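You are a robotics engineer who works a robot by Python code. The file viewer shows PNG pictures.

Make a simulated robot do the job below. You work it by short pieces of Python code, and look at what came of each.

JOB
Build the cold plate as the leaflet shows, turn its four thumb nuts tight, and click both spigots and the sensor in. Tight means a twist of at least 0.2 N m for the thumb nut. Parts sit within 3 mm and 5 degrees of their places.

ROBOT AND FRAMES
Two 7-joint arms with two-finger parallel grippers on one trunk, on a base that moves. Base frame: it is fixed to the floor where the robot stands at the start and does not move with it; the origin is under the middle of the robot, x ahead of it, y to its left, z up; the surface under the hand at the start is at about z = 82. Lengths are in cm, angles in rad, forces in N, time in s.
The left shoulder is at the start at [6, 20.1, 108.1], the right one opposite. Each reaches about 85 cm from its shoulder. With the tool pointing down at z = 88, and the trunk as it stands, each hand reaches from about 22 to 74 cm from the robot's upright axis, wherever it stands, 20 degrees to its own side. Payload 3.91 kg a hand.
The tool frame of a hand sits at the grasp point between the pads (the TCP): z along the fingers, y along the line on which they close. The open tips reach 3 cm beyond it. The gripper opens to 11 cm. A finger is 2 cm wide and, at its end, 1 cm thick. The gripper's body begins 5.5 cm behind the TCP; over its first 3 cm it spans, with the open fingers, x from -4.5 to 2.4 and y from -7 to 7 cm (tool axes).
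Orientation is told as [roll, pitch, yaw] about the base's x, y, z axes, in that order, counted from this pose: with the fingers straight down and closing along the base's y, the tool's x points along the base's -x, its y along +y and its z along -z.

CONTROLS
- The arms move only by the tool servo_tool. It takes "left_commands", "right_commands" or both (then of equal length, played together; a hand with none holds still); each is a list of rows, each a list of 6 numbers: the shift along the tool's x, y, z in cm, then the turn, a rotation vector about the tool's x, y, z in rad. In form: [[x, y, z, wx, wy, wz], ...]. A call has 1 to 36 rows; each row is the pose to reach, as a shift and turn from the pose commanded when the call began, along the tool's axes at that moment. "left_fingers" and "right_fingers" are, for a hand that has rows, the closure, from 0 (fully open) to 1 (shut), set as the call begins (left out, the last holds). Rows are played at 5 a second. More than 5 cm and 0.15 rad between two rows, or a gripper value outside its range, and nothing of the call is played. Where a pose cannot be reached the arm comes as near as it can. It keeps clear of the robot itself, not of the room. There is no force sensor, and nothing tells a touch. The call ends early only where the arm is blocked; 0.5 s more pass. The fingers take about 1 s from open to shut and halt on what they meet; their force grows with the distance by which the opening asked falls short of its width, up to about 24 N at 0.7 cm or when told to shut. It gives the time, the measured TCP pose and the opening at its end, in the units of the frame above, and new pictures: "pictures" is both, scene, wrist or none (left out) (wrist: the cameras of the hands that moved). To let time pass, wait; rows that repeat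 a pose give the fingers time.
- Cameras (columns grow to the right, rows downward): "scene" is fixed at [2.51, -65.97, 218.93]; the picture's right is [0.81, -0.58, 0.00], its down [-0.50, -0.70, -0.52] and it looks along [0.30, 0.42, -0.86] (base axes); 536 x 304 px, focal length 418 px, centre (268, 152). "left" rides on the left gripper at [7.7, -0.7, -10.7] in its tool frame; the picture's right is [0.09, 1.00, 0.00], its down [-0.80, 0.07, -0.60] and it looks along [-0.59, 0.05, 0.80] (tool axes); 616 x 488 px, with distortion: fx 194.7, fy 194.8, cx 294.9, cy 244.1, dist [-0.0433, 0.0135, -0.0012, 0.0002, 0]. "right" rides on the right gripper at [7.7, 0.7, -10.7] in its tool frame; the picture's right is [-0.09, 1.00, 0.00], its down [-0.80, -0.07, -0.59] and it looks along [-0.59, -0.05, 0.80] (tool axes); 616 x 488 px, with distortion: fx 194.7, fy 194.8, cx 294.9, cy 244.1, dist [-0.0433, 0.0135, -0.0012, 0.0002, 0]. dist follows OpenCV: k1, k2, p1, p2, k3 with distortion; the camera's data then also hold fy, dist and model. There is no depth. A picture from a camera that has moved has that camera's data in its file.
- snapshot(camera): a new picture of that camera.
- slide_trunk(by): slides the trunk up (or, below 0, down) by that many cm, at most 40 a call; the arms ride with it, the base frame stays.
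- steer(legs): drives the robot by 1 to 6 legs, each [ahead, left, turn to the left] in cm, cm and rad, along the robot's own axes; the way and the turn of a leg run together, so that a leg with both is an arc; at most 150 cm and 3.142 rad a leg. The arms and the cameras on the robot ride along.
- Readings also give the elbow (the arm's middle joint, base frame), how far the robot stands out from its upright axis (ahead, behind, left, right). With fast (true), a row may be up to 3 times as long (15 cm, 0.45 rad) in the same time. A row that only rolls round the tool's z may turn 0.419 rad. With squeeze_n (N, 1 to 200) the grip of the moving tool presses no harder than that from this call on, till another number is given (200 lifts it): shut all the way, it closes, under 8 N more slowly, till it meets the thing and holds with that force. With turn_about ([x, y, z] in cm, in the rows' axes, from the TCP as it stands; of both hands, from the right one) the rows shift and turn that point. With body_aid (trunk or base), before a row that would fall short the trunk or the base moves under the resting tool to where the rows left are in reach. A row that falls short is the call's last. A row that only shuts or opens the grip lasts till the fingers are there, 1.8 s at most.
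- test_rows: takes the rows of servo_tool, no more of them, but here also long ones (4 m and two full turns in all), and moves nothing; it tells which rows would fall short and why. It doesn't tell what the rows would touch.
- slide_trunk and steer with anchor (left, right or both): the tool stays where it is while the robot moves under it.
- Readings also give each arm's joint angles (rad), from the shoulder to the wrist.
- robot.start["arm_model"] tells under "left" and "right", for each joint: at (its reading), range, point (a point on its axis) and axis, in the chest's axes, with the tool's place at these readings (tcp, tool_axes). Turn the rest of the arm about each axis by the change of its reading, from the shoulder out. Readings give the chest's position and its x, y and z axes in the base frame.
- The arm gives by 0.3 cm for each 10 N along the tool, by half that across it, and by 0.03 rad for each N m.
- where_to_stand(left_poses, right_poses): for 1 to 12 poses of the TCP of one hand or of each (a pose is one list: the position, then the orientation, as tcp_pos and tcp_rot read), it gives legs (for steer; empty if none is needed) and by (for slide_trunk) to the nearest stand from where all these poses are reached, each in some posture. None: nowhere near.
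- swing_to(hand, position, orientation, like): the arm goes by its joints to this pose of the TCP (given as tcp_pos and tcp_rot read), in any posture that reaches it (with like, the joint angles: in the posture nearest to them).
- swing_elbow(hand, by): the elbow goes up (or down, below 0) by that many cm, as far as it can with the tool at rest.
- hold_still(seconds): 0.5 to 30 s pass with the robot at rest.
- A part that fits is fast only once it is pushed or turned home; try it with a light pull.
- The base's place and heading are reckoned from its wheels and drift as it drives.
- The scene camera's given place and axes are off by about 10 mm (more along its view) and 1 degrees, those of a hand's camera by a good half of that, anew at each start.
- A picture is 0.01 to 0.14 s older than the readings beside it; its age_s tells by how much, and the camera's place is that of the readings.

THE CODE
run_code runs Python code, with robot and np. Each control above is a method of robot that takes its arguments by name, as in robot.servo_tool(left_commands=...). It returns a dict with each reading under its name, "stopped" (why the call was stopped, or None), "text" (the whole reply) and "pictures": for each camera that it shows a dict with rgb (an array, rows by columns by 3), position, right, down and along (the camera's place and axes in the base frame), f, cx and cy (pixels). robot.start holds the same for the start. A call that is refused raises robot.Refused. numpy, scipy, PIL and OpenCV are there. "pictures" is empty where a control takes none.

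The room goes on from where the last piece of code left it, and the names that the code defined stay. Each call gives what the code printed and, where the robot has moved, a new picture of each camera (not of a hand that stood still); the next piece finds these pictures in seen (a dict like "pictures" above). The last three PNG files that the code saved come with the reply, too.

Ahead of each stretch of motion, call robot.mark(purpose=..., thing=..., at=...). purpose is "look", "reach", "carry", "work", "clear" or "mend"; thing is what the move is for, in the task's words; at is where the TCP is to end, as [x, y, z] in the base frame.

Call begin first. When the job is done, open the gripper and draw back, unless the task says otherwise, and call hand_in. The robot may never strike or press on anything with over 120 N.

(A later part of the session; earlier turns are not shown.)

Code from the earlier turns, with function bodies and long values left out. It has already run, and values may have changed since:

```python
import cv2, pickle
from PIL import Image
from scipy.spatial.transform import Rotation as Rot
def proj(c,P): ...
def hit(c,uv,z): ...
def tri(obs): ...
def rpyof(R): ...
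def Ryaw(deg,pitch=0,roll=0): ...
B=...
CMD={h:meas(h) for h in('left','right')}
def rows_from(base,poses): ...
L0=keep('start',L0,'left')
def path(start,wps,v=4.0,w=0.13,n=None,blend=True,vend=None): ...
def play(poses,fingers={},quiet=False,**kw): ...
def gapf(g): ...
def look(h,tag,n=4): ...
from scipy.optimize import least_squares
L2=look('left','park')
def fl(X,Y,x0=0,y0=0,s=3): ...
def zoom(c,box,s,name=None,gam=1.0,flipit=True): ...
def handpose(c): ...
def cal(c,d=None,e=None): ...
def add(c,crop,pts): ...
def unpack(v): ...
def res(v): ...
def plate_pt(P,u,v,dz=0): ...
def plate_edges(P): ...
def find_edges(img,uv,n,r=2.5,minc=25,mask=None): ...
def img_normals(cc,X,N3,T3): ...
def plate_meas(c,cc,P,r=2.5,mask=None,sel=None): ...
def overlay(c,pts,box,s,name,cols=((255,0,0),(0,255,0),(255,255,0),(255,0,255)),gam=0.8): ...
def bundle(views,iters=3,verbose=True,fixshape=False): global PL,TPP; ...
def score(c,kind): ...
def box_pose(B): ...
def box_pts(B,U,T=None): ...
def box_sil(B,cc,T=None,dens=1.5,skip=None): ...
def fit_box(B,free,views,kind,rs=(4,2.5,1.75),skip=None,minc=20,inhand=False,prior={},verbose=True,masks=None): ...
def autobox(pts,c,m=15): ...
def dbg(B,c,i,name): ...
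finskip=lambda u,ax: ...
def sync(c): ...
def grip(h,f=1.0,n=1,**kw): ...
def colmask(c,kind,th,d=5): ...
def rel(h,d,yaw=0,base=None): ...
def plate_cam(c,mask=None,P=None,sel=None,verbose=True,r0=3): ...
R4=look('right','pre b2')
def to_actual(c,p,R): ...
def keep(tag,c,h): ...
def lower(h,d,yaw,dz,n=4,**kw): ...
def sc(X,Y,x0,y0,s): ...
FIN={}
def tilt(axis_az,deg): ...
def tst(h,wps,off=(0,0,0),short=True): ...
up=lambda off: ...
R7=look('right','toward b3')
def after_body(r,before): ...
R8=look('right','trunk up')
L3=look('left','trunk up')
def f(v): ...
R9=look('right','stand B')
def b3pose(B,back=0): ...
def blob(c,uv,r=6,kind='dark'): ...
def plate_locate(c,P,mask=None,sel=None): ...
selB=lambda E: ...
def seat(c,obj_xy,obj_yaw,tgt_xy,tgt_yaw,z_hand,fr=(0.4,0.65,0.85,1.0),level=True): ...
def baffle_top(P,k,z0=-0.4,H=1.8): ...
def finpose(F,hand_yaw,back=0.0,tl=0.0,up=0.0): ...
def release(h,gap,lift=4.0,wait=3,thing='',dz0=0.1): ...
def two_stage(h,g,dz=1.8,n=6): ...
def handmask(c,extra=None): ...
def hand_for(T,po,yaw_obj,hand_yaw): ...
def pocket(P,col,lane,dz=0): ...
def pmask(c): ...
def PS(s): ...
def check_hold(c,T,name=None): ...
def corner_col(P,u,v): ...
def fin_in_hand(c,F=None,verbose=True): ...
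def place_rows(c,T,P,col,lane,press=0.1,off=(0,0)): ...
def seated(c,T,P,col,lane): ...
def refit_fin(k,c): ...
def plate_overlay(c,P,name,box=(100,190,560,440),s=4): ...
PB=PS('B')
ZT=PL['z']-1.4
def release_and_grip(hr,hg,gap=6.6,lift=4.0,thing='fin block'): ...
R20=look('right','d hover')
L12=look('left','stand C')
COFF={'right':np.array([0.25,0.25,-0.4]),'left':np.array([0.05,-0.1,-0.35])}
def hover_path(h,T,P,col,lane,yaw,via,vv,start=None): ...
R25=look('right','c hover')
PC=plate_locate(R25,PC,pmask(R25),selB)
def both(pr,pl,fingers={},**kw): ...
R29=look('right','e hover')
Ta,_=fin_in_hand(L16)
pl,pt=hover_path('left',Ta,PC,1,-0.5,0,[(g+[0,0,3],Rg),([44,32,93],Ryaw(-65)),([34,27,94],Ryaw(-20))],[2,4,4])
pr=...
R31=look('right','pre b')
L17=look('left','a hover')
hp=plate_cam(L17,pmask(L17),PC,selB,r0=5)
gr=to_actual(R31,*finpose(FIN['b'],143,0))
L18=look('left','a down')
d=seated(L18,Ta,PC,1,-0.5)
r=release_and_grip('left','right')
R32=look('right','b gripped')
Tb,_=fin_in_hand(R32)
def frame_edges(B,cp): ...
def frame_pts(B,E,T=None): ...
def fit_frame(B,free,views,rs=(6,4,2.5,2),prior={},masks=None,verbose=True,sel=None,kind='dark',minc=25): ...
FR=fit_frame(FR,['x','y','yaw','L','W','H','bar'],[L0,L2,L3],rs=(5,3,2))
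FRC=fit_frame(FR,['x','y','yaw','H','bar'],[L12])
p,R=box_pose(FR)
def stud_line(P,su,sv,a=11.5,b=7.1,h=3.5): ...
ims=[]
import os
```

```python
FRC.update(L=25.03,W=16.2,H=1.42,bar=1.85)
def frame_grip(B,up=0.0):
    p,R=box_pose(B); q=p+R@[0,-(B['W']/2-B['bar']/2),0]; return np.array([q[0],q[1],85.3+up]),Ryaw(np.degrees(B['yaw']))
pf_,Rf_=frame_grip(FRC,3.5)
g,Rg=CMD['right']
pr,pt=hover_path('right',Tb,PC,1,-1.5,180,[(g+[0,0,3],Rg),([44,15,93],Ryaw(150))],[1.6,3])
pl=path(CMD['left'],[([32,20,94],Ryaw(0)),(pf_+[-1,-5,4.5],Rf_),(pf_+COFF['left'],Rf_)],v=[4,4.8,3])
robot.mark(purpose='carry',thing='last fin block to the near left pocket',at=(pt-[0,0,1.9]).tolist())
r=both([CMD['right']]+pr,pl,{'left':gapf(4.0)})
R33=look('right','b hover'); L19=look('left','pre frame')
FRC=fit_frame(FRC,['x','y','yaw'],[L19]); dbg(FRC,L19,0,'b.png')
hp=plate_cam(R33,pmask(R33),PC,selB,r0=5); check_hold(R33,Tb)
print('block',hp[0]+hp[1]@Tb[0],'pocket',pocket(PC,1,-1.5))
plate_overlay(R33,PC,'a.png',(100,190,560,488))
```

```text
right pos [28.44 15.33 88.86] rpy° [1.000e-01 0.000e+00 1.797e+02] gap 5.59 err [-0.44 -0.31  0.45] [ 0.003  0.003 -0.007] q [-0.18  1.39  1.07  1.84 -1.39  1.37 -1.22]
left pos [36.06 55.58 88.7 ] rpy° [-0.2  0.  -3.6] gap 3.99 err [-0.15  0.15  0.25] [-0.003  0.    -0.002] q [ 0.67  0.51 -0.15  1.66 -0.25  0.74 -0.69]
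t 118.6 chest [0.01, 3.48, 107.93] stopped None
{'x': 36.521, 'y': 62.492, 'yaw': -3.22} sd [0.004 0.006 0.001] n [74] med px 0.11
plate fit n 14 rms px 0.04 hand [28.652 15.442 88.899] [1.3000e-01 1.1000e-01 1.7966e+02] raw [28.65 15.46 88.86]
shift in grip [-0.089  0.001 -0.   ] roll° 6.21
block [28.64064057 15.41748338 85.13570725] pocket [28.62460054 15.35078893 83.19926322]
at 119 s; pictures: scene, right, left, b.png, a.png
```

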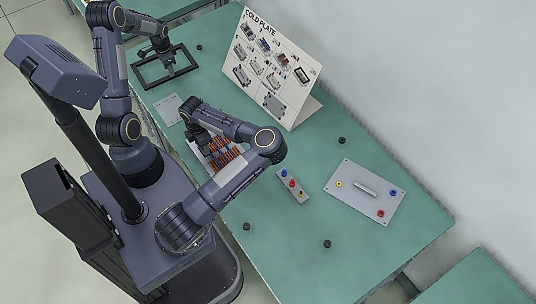

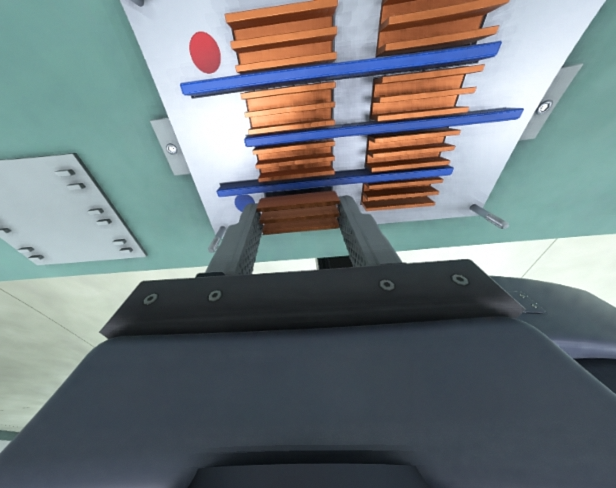

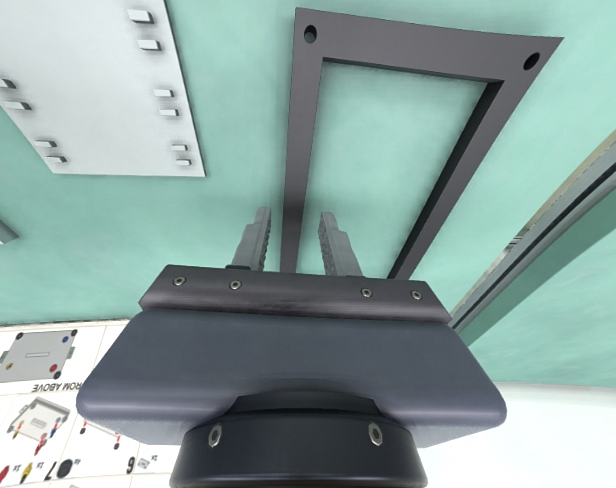

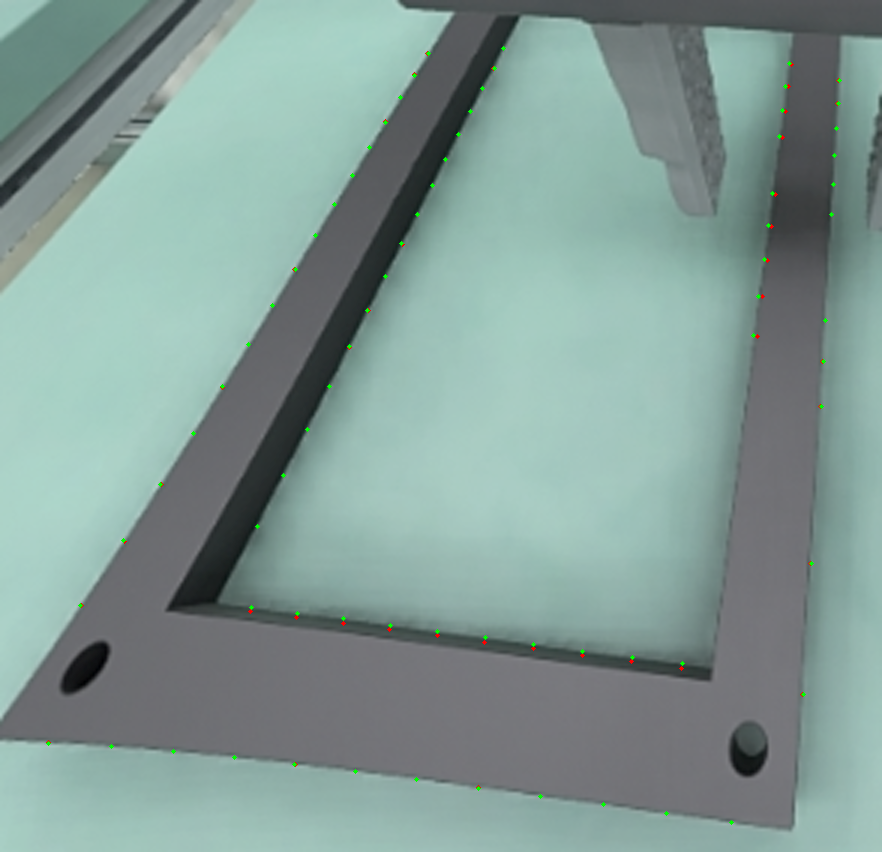

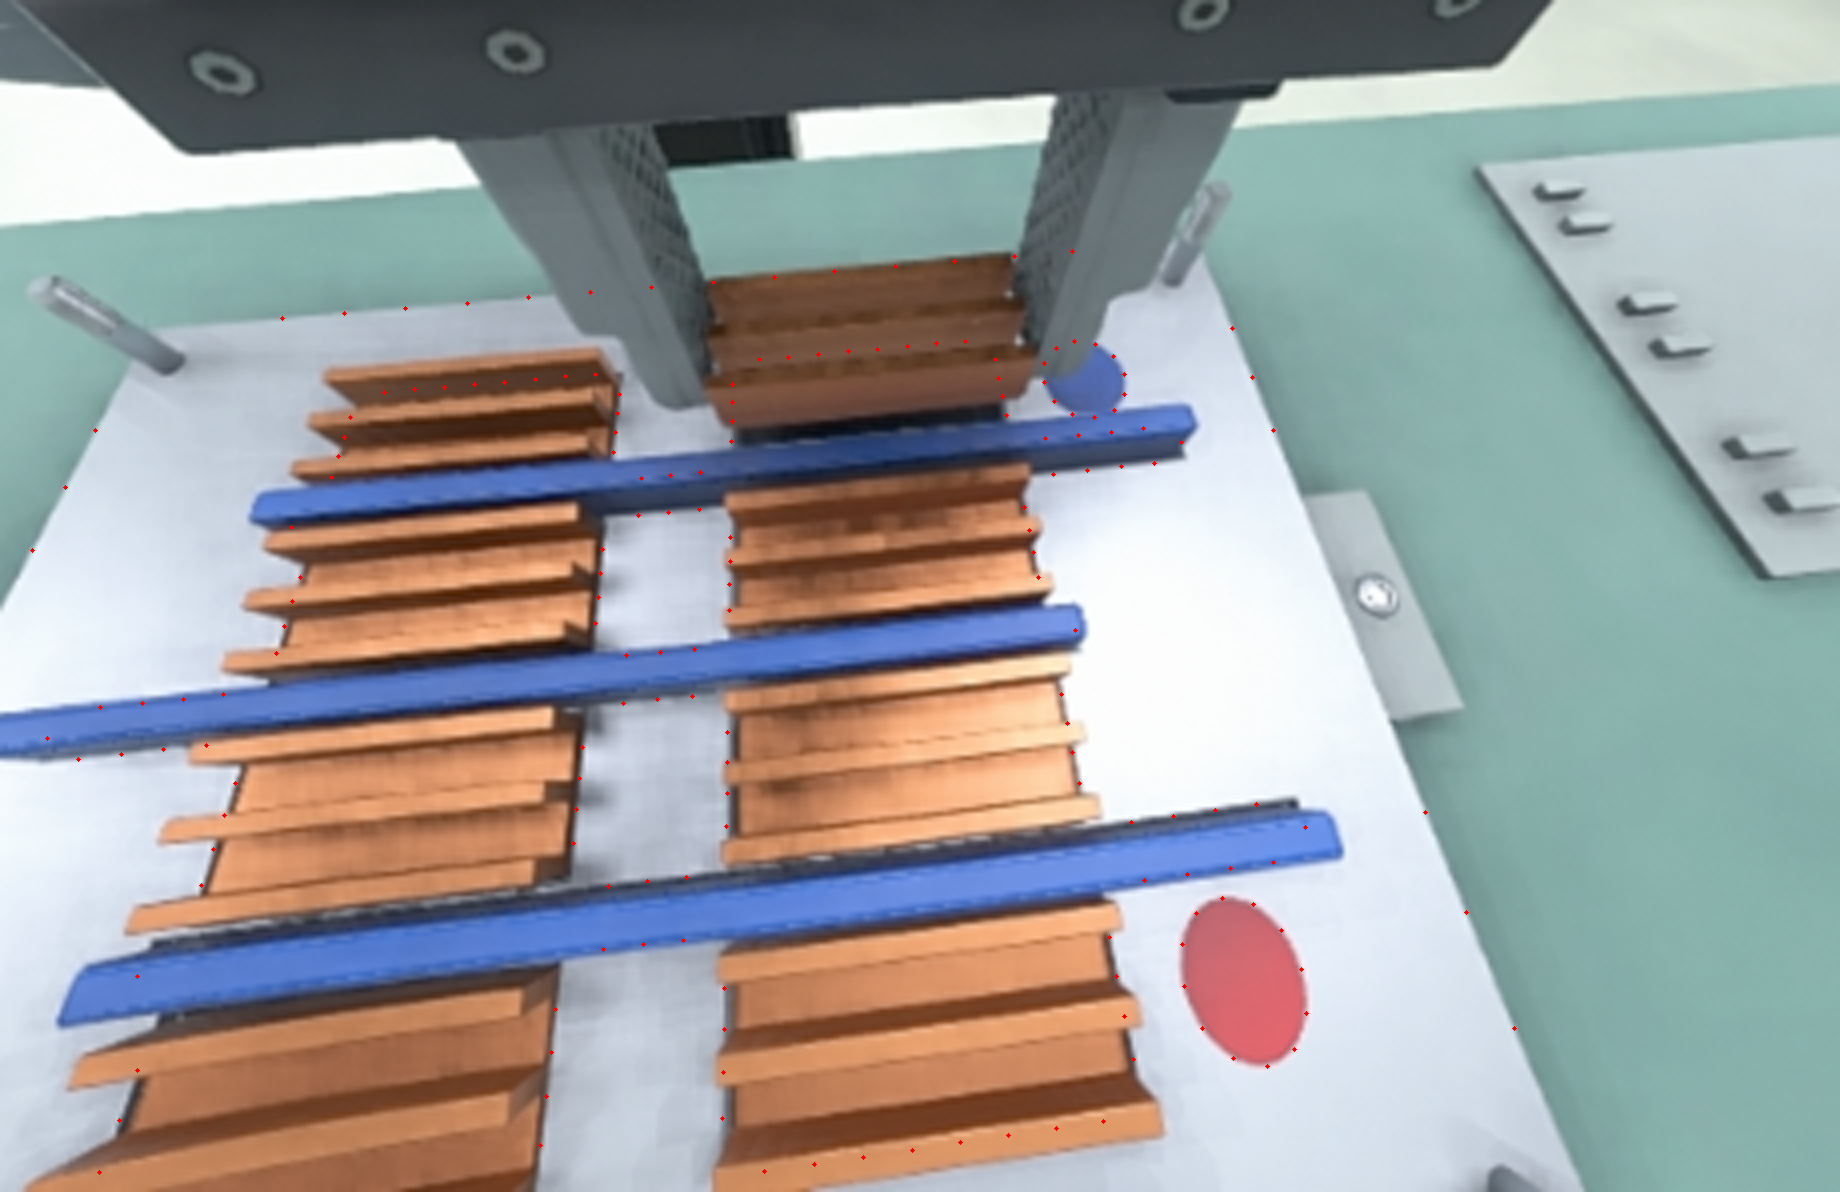

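```python
def pmask(c):
    a=c['rgb'].astype(float); red=((a[...,0]-a[...,1]>55)&(a[...,2]>=a[...,1]-6)).astype(np.uint8)
    red=cv2.dilate(cv2.morphologyEx(red,cv2.MORPH_OPEN,np.ones((5,5),np.uint8)),np.ones((9,9),np.uint8))
    org=((score(c,'orange')>15)&(a[...,2]<a[...,1]-12)).astype(np.uint8)
    return colmask(c,'blue',22,5)&(cv2.dilate(org,np.ones((5,5),np.uint8))==0)&(colmask(c,'orange',15,5)|red)
hp=plate_cam(R33,pmask(R33),PC,selB,r0=4)
gl=to_actual(L19,*frame_grip(FRC))
r=both(place_rows(R33,Tb,PC,1,-1.5),two_stage('left',gl),{'left':gapf(3.2)})
R34=look('right','b down'); d=seated(R34,Tb,PC,1,-1.5)
zoom(R34,(120,220,520,488),4,'a.png',0.8);
```

```text
plate fit n 25 rms px 0.06 hand [28.667 15.453 88.901] [1.5000e-01 1.1000e-01 1.7965e+02] raw [28.65 15.46 88.86]
block [28.655 15.427 85.137] target [28.625 15.351 82.699]
right pos [28.58 15.39 86.45] rpy° [ 2.0e-01  1.0e-01 -1.8e+02] gap 5.59 err [-0.27 -0.18  0.48] [ 0.004  0.002 -0.01 ] q [-0.17  1.43  1.03  1.85 -1.44  1.34 -1.22]
left pos [36.29 55.37 85.5 ] rpy° [ 0.2 -0.2 -3. ] gap 3.17 err [-0.04  0.12  0.35] [ 0.001 -0.006  0.001] q [ 0.68  0.58 -0.16  1.66 -0.26  0.66 -0.67]
t 120.3 chest [-0.01, 3.49, 107.9] stopped None
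plate fit n 27 rms px 0.08 hand [28.623 15.354 86.55 ] [ 1.8000e-01 -6.0000e-02 -1.7985e+02] raw [28.56 15.35 86.59]
block minus seat [-0.024 -0.025 -0.013]
at 120 s; pictures: scene, right, left, a.png
```

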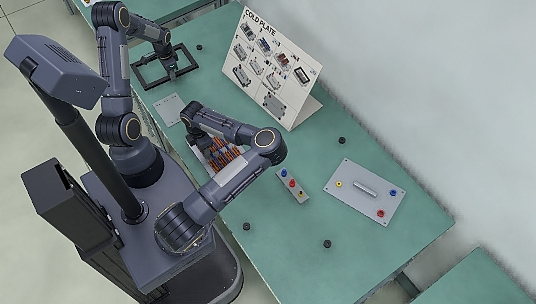

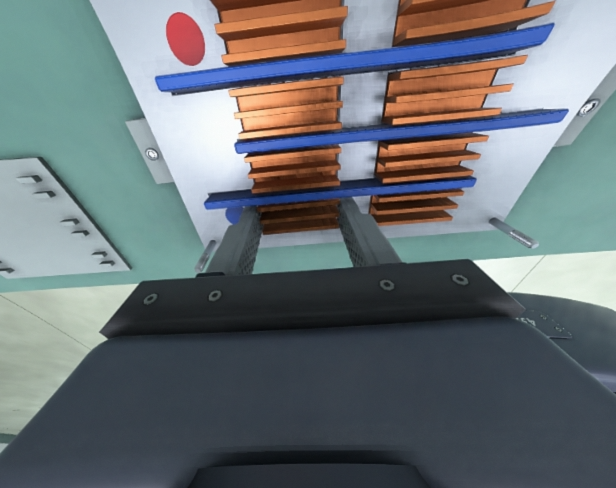

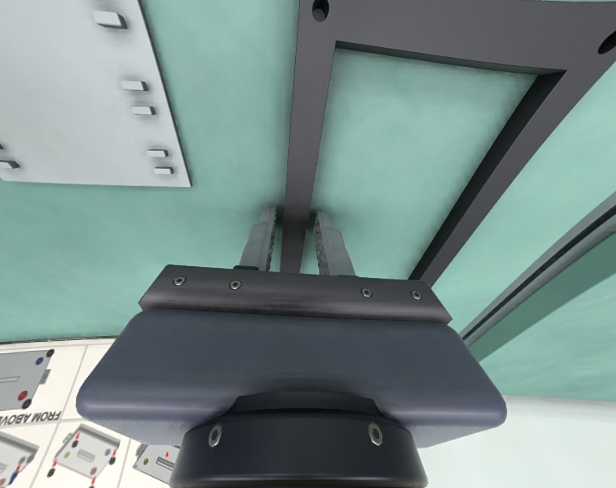

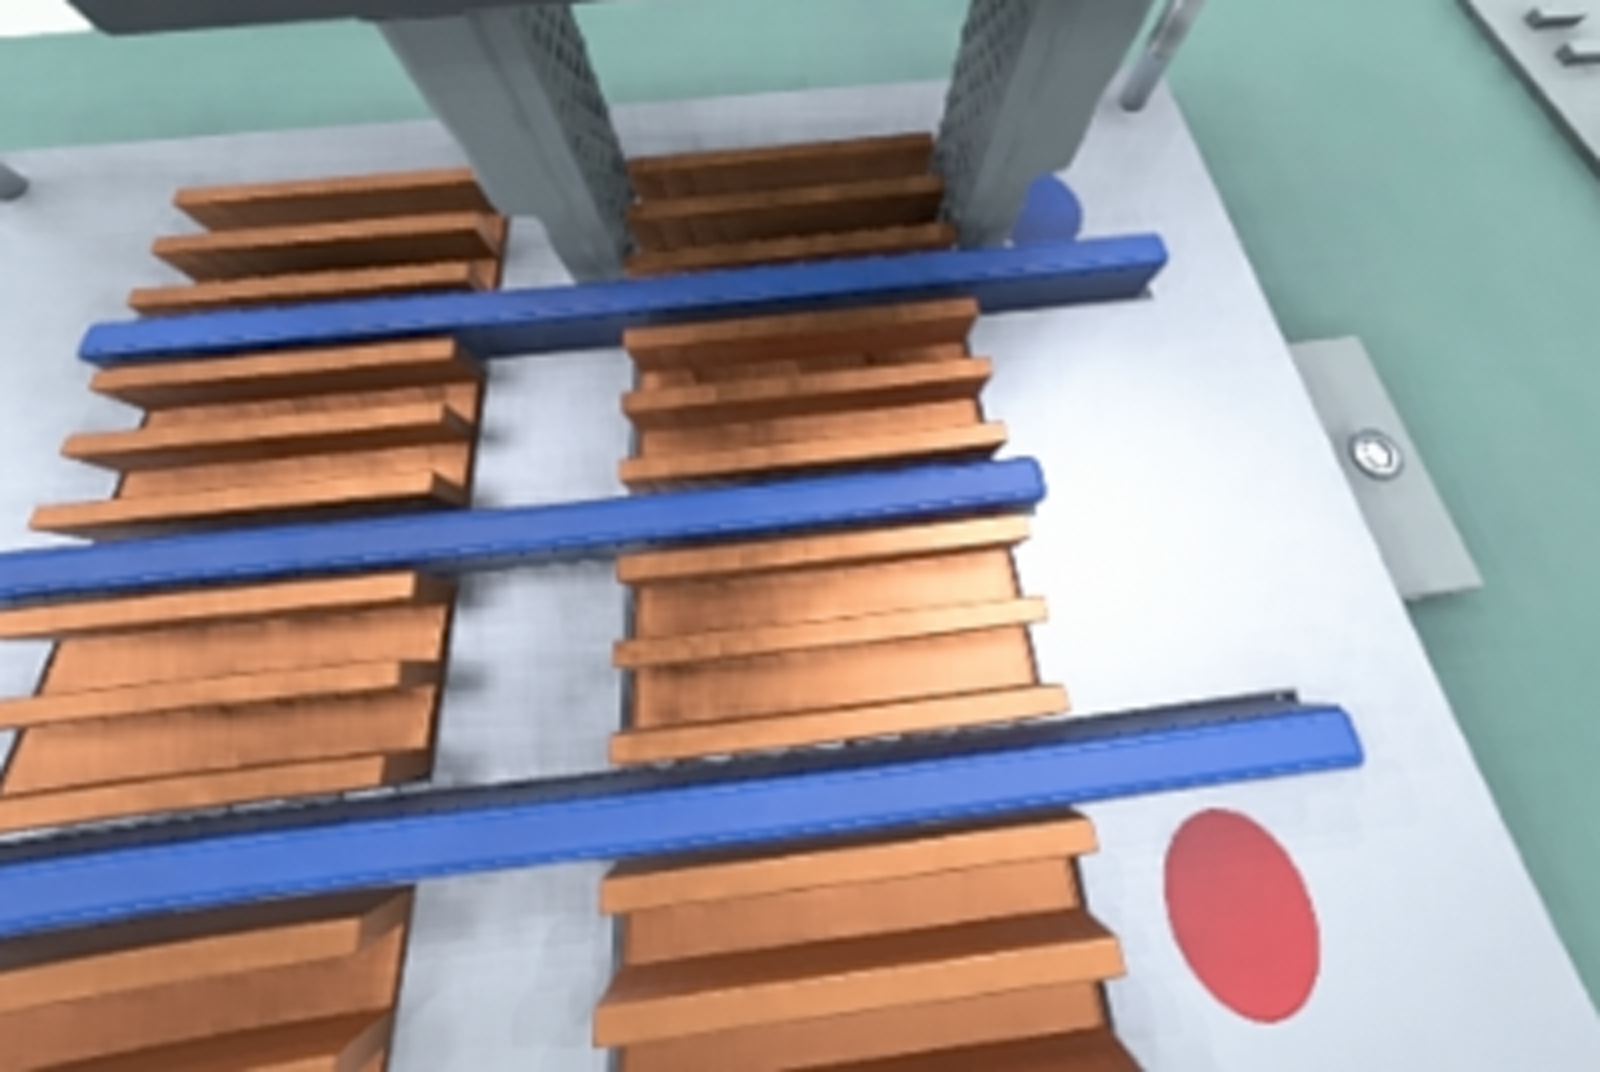

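```python
robot.mark(purpose='clear',thing='fin block',at=(CMD['right'][0]+[0,0,4]).tolist())
ps=[rel('right',[0,0,0.1*(i+1)/3]) for i in range(3)]+[rel('right',[0,0,4*k]) for k in(0.12,0.4,0.75,1.0)]
r=play({'right':ps,'left':[rel('left',[0.05,-0.05,-0.3*min(1,(i+1)/2)]) for i in range(7)]},{'right':gapf(6.6)})
R35=look('right','fins done')
LID=dict(x=67.4,y=-31.8,z=ZT,yaw=np.radians(110.6),L=25.03,W=16.2,H=0.6)
LID=fit_box(LID,['x','y','yaw','H'],[R7,R8,R4,L0],'notgreen',rs=(6,4,2.5),minc=12)
dbg(LID,R7,0,'a.png'); 
zoom(R8,(180,230,420,488),6,'b.png',1.2);zoom(R9,(0,300,260,488),7,'c.png',1.2);
```

```text
right pos [28.57 15.24 90.44] rpy° [   0.3    0.  -180. ] gap 6.58 err [-0.28 -0.33  0.47] [ 0.002  0.004 -0.01 ] q [-0.18  1.35  1.09  1.84 -1.34  1.39 -1.24]
left pos [36.16 55.36 85.15] rpy° [ 0.2 -0.1 -3.2] gap 3.17 err [-0.22  0.16  0.3 ] [ 0.001 -0.003 -0.001] q [ 0.68  0.59 -0.16  1.66 -0.26  0.66 -0.67]
t 122.2 chest [0.01, 3.48, 107.9] stopped None
{'x': 67.486, 'y': -31.643, 'yaw': np.float64(110.41), 'H': 0.742} sd [0.004 0.005 0.001 0.01 ] n [60, 88, 53, 102] rms px 0.43
at 122 s; pictures: scene, right, left, a.png, b.png, c.png
```

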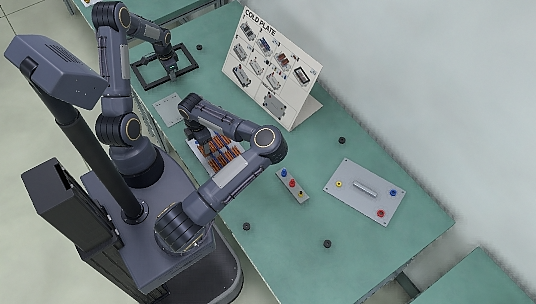

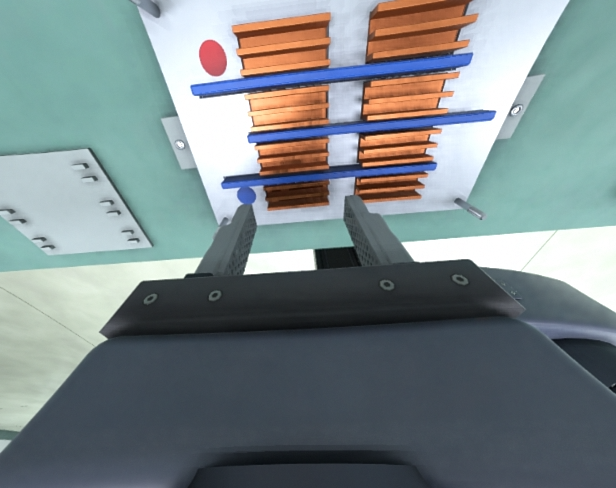

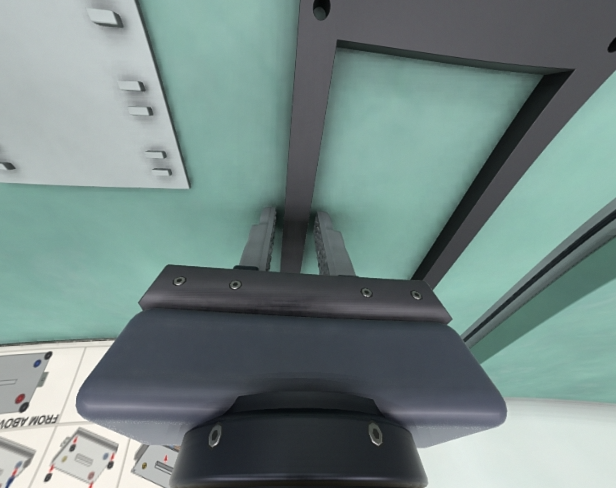

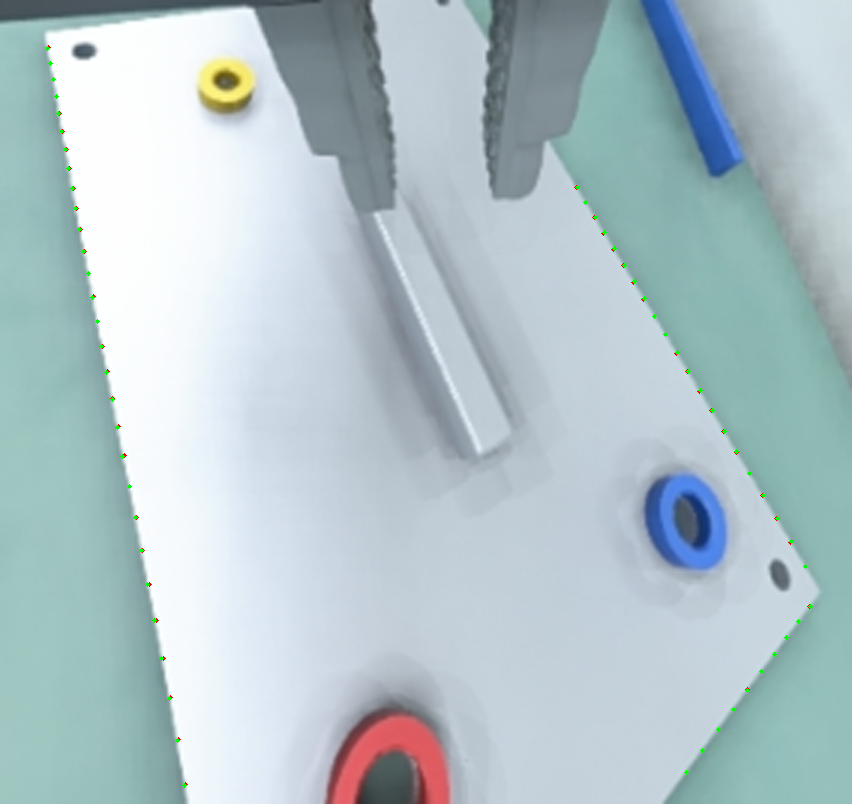

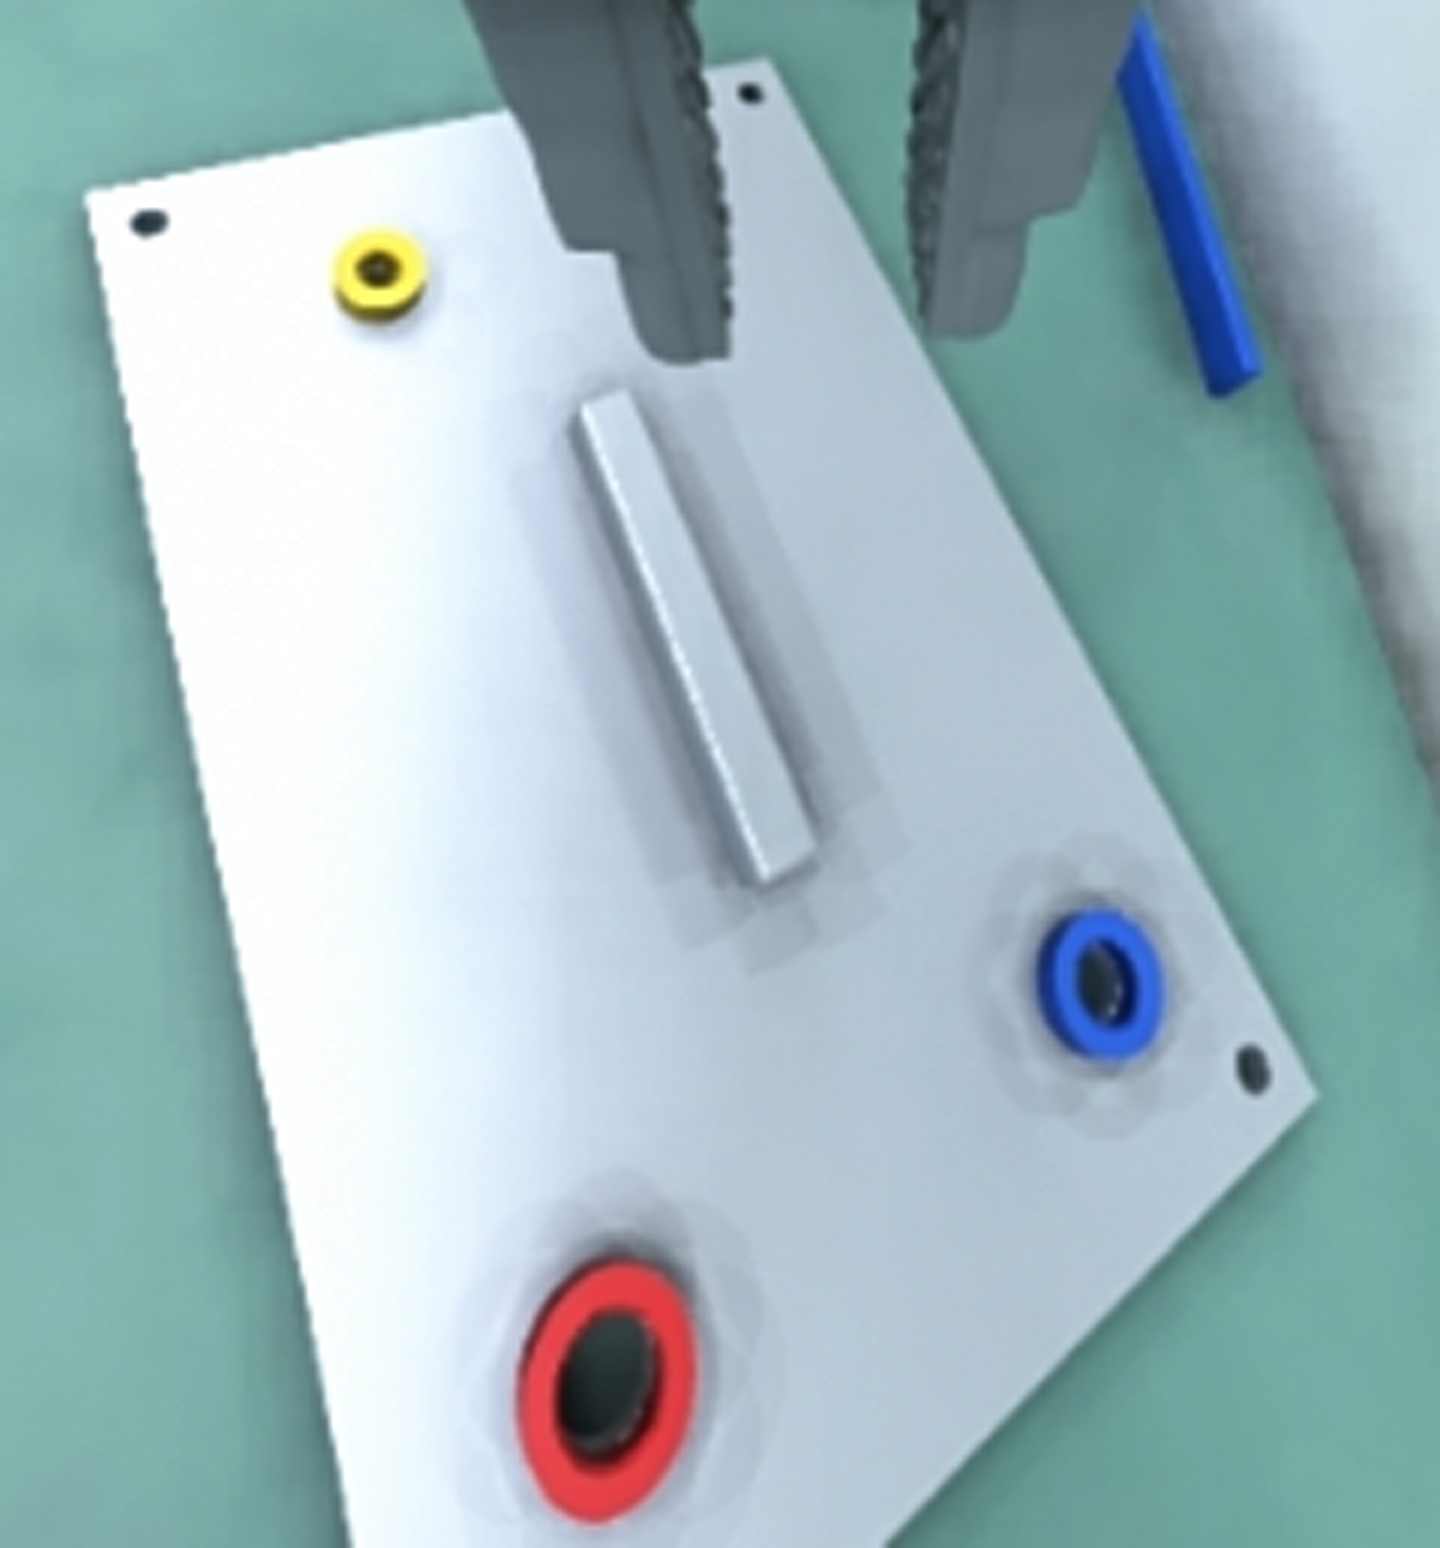

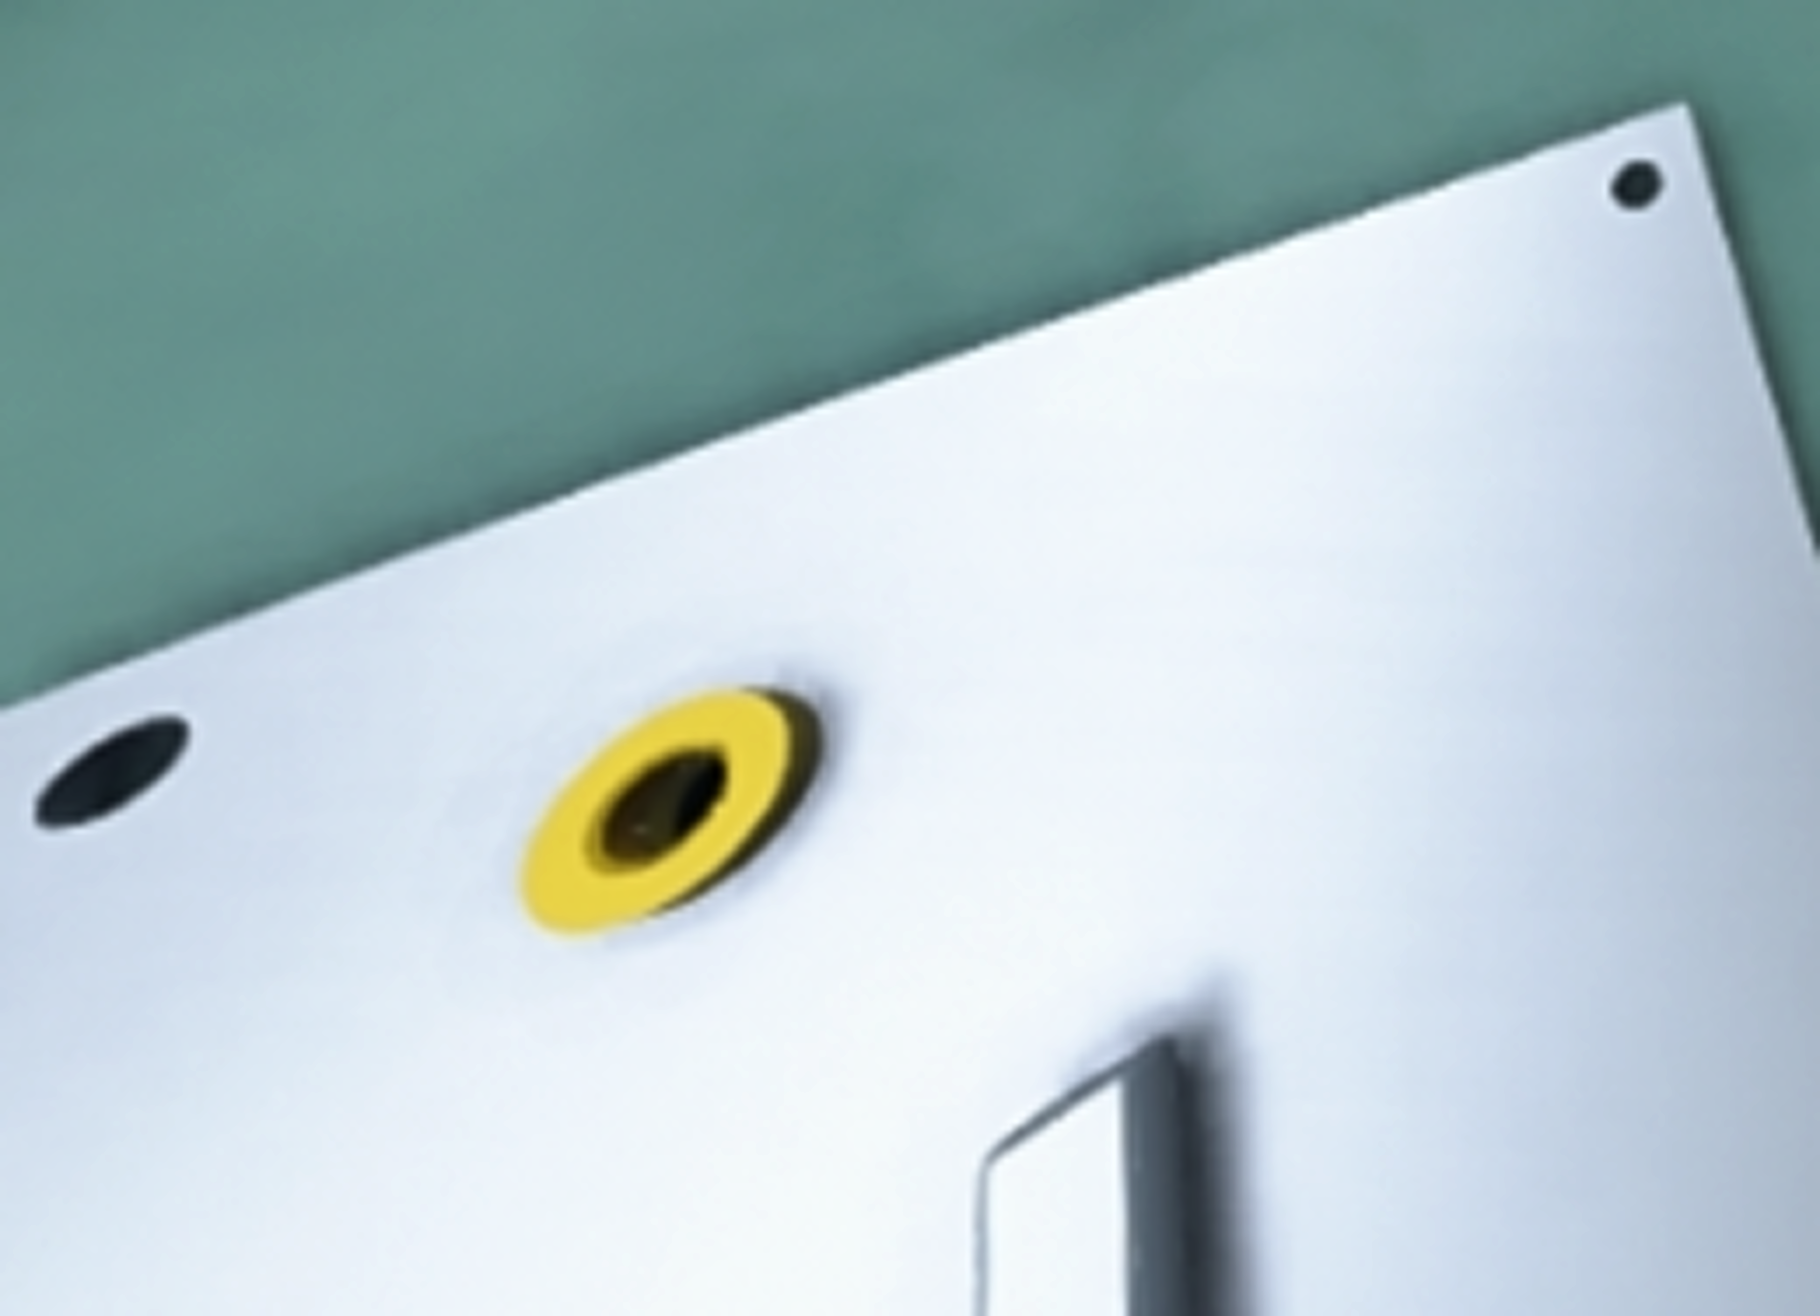

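```python
plate_cam(R35,pmask(R35),PC,selB)
def fin_tops(P):
    out=[]
    for col in(1,-1):
        for lane in(-1.5,-.5,.5,1.5):
            for dv in(-.96,0,.96):
                for du in(-2.81,0,2.81): out.append(plate_pt(P,col*P['cu']+du,lane*P['lp']+dv,1.32))
    return np.array(out)
cc=cal(R35,None,R35['e'])
overlay(R35,[proj(cc,np.concatenate([baffle_top(PC,k,H=1.75) for k in(-1,0,1)])),proj(cc,fin_tops(PC))],(100,260,460,488),5,'a.png')
print('handle top',tri([(cal(R8),fl(790,865,180,230,6)),(cal(R7),np.array(LID['_dbg'][0][0][0])*0+fl(493,445,*autobox(LID['_dbg'][0],R7)[0][:2],autobox(LID['_dbg'][0],R7)[1]))]))
LID.update(x=LID['x']+0.1,y=LID['y']+0.05,H=0.6)
pL=np.array([LID['x'],LID['y'],89.5]); yL=np.degrees(LID['yaw'])-180
pr=path(CMD['right'],[([32,11,94],Ryaw(160)),([48,-9,95.5],Ryaw(55)),([63,-27,94],Ryaw(-45)),(pL+[0,0,2]+COFF['right'],Ryaw(yL)),(pL+COFF['right'],Ryaw(yL))],v=[4,4.8,4.8,3,2],w=0.28)
n=len(pr); pl=[CMD['left']]*6+[rel('left',[0,0,z]) for z in(0.15,0.5,1.1,1.9,2.6,3.0)]
print(n,robot.test_rows(right_commands=rows_from(CMD['right'],pr))['text'])
```

```text
plate fit n 32 rms px 0.11 hand [28.716 15.279 90.599] [ 2.7000e-01 -3.0000e-02 -1.7983e+02] raw [28.71 15.27 90.48]
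handle top (array([ 69.38825122, -35.77946283,  83.00859446]), [array([0. , 0.1]), array([-0. , -0.1])])
20 right hand would fall short: row 13, 14, 15, 16, 17, 18, 19, 20 (row 13: joint 7 at its end (1 is at the shoulder); short by 1.5 cm and 2.513 rad; another posture of the arm reaches the last pose; with body_aid the robot looks for a place from which the rows are in reach)
at 122 s; pictures: scene, a.png
```

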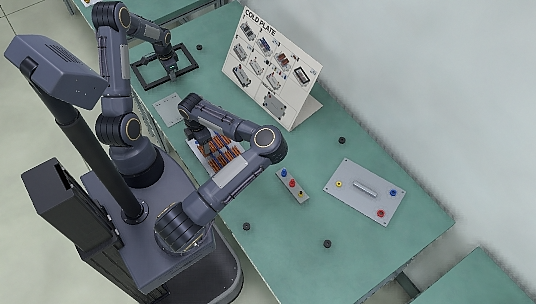

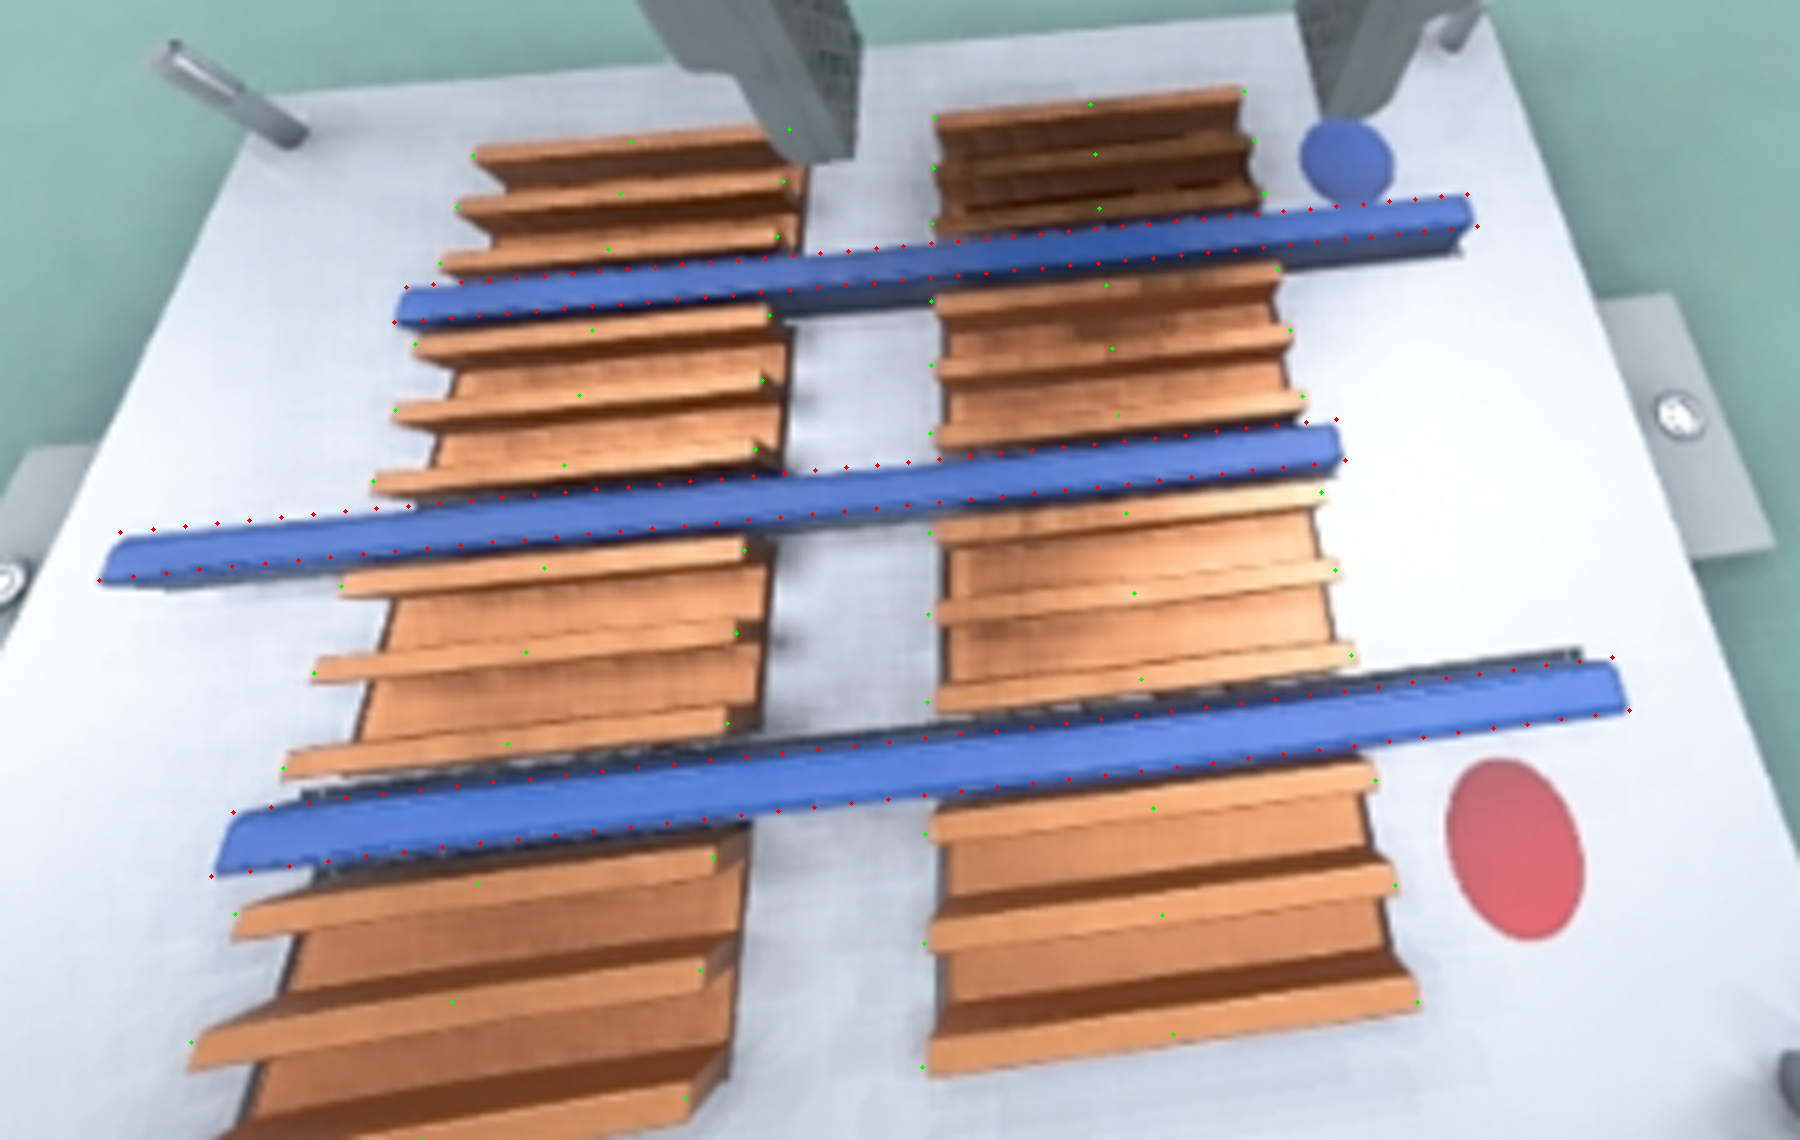

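```python
def rows_from(base,poses):
    p0,R0_=base; out=[]; prev=np.zeros(3)
    for p,R in poses:
        v=Rot.from_matrix(R0_.T@R).as_rotvec(); a=np.linalg.norm(v)
        if a>1e-9:
            v=min((v*(a+2*np.pi*k)/a for k in(-1,0,1)),key=lambda w:np.linalg.norm(w-prev))
        prev=v; out.append(list(map(float,np.r_[R0_.T@(np.asarray(p)-p0),v])))
    return out
robot.mark(purpose='carry',thing='frame',at=[26.3,11.3,86.6])
try:
    r=both(pr,pl,{'left':1,'right':gapf(3.5)})
except robot.Refused as e:
    print('refused',e); raise
L20=look('left','frame lifted'); R36=look('right','pre lid')
p,R=handpose(L20)
B=dict(FRC,z=p[2]-3.3,roll=0,pitch=0)
B=fit_frame(B,['x','y','z','yaw','roll','pitch'],[L20],rs=(10,7,4,2.5,2)); dbg(B,L20,0,'a.png')
print(p,np.degrees(rpyof(R)))
```

```text
refused row 2 steps farther than a row can; nothing moved
Traceback (most recent call last):
  File "code63", line 11, in <module>
    r=both(pr,pl,{'left':1,'right':gapf(3.5)})
  File "code54", line 13, in both
    return play({'right':pr,'left':pl},fingers,**kw)
  File "code6", line 38, in play
    r=robot.servo_tool(**a); ST['last']=r
Refused: row 2 steps farther than a row can; nothing moved
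at 122 s; pictures: scene
```

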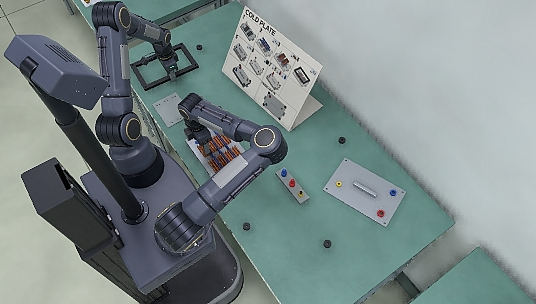

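```python
pr=path(CMD['right'],[([31,12,94],Ryaw(158)),([48,-9,95.5],Ryaw(55)),([63,-27,94],Ryaw(-45)),(pL+[0,0,1.5]+COFF['right'],Ryaw(yL)),(pL+COFF['right'],Ryaw(yL))],v=[4,4.8,4.8,3,1.5],w=0.146)
print(len(pr))
r=both(pr,pl,{'left':1,'right':gapf(3.5)})
L20=look('left','frame lifted'); R36=look('right','pre lid')
p,R=handpose(L20)
B=dict(FRC,z=p[2]-3.3,roll=0,pitch=0)
B=fit_frame(B,['x','y','z','yaw','roll','pitch'],[L20],rs=(10,7,4,2.5,2)); dbg(B,L20,0,'a.png')
print(p,np.degrees(rpyof(R)))
```

```text
33
right pos [ 67.36 -31.74  89.31] rpy° [ -0.1   0.1 -69.8] gap 3.5 err [-0.48 -0.4   0.21] [ 0.001  0.003 -0.004] q [ 0.35  1.27  0.61  0.48 -0.93  1.45  1.18]
left pos [36.18 55.25 88.18] rpy° [ 0.1  0.2 -3. ] gap 1.9 err [-0.2   0.05  0.33] [-0.001  0.001  0.001] q [ 0.66  0.52 -0.16  1.66 -0.26  0.73 -0.67]
t 129.3 chest [0.07, 3.33, 107.94] stopped None
{'x': 36.551, 'y': 62.349, 'z': 85.227, 'yaw': -3.17, 'roll': -1.93, 'pitch': 0.33} sd [0.017 0.017 0.034 0.002 0.003 0.002] n [44] med px 0.05
[36.16093857 55.20297252 88.24270057] [ 0.1114782   0.13873802 -3.03081618]
at 129 s; pictures: scene, right, left, a.png
```

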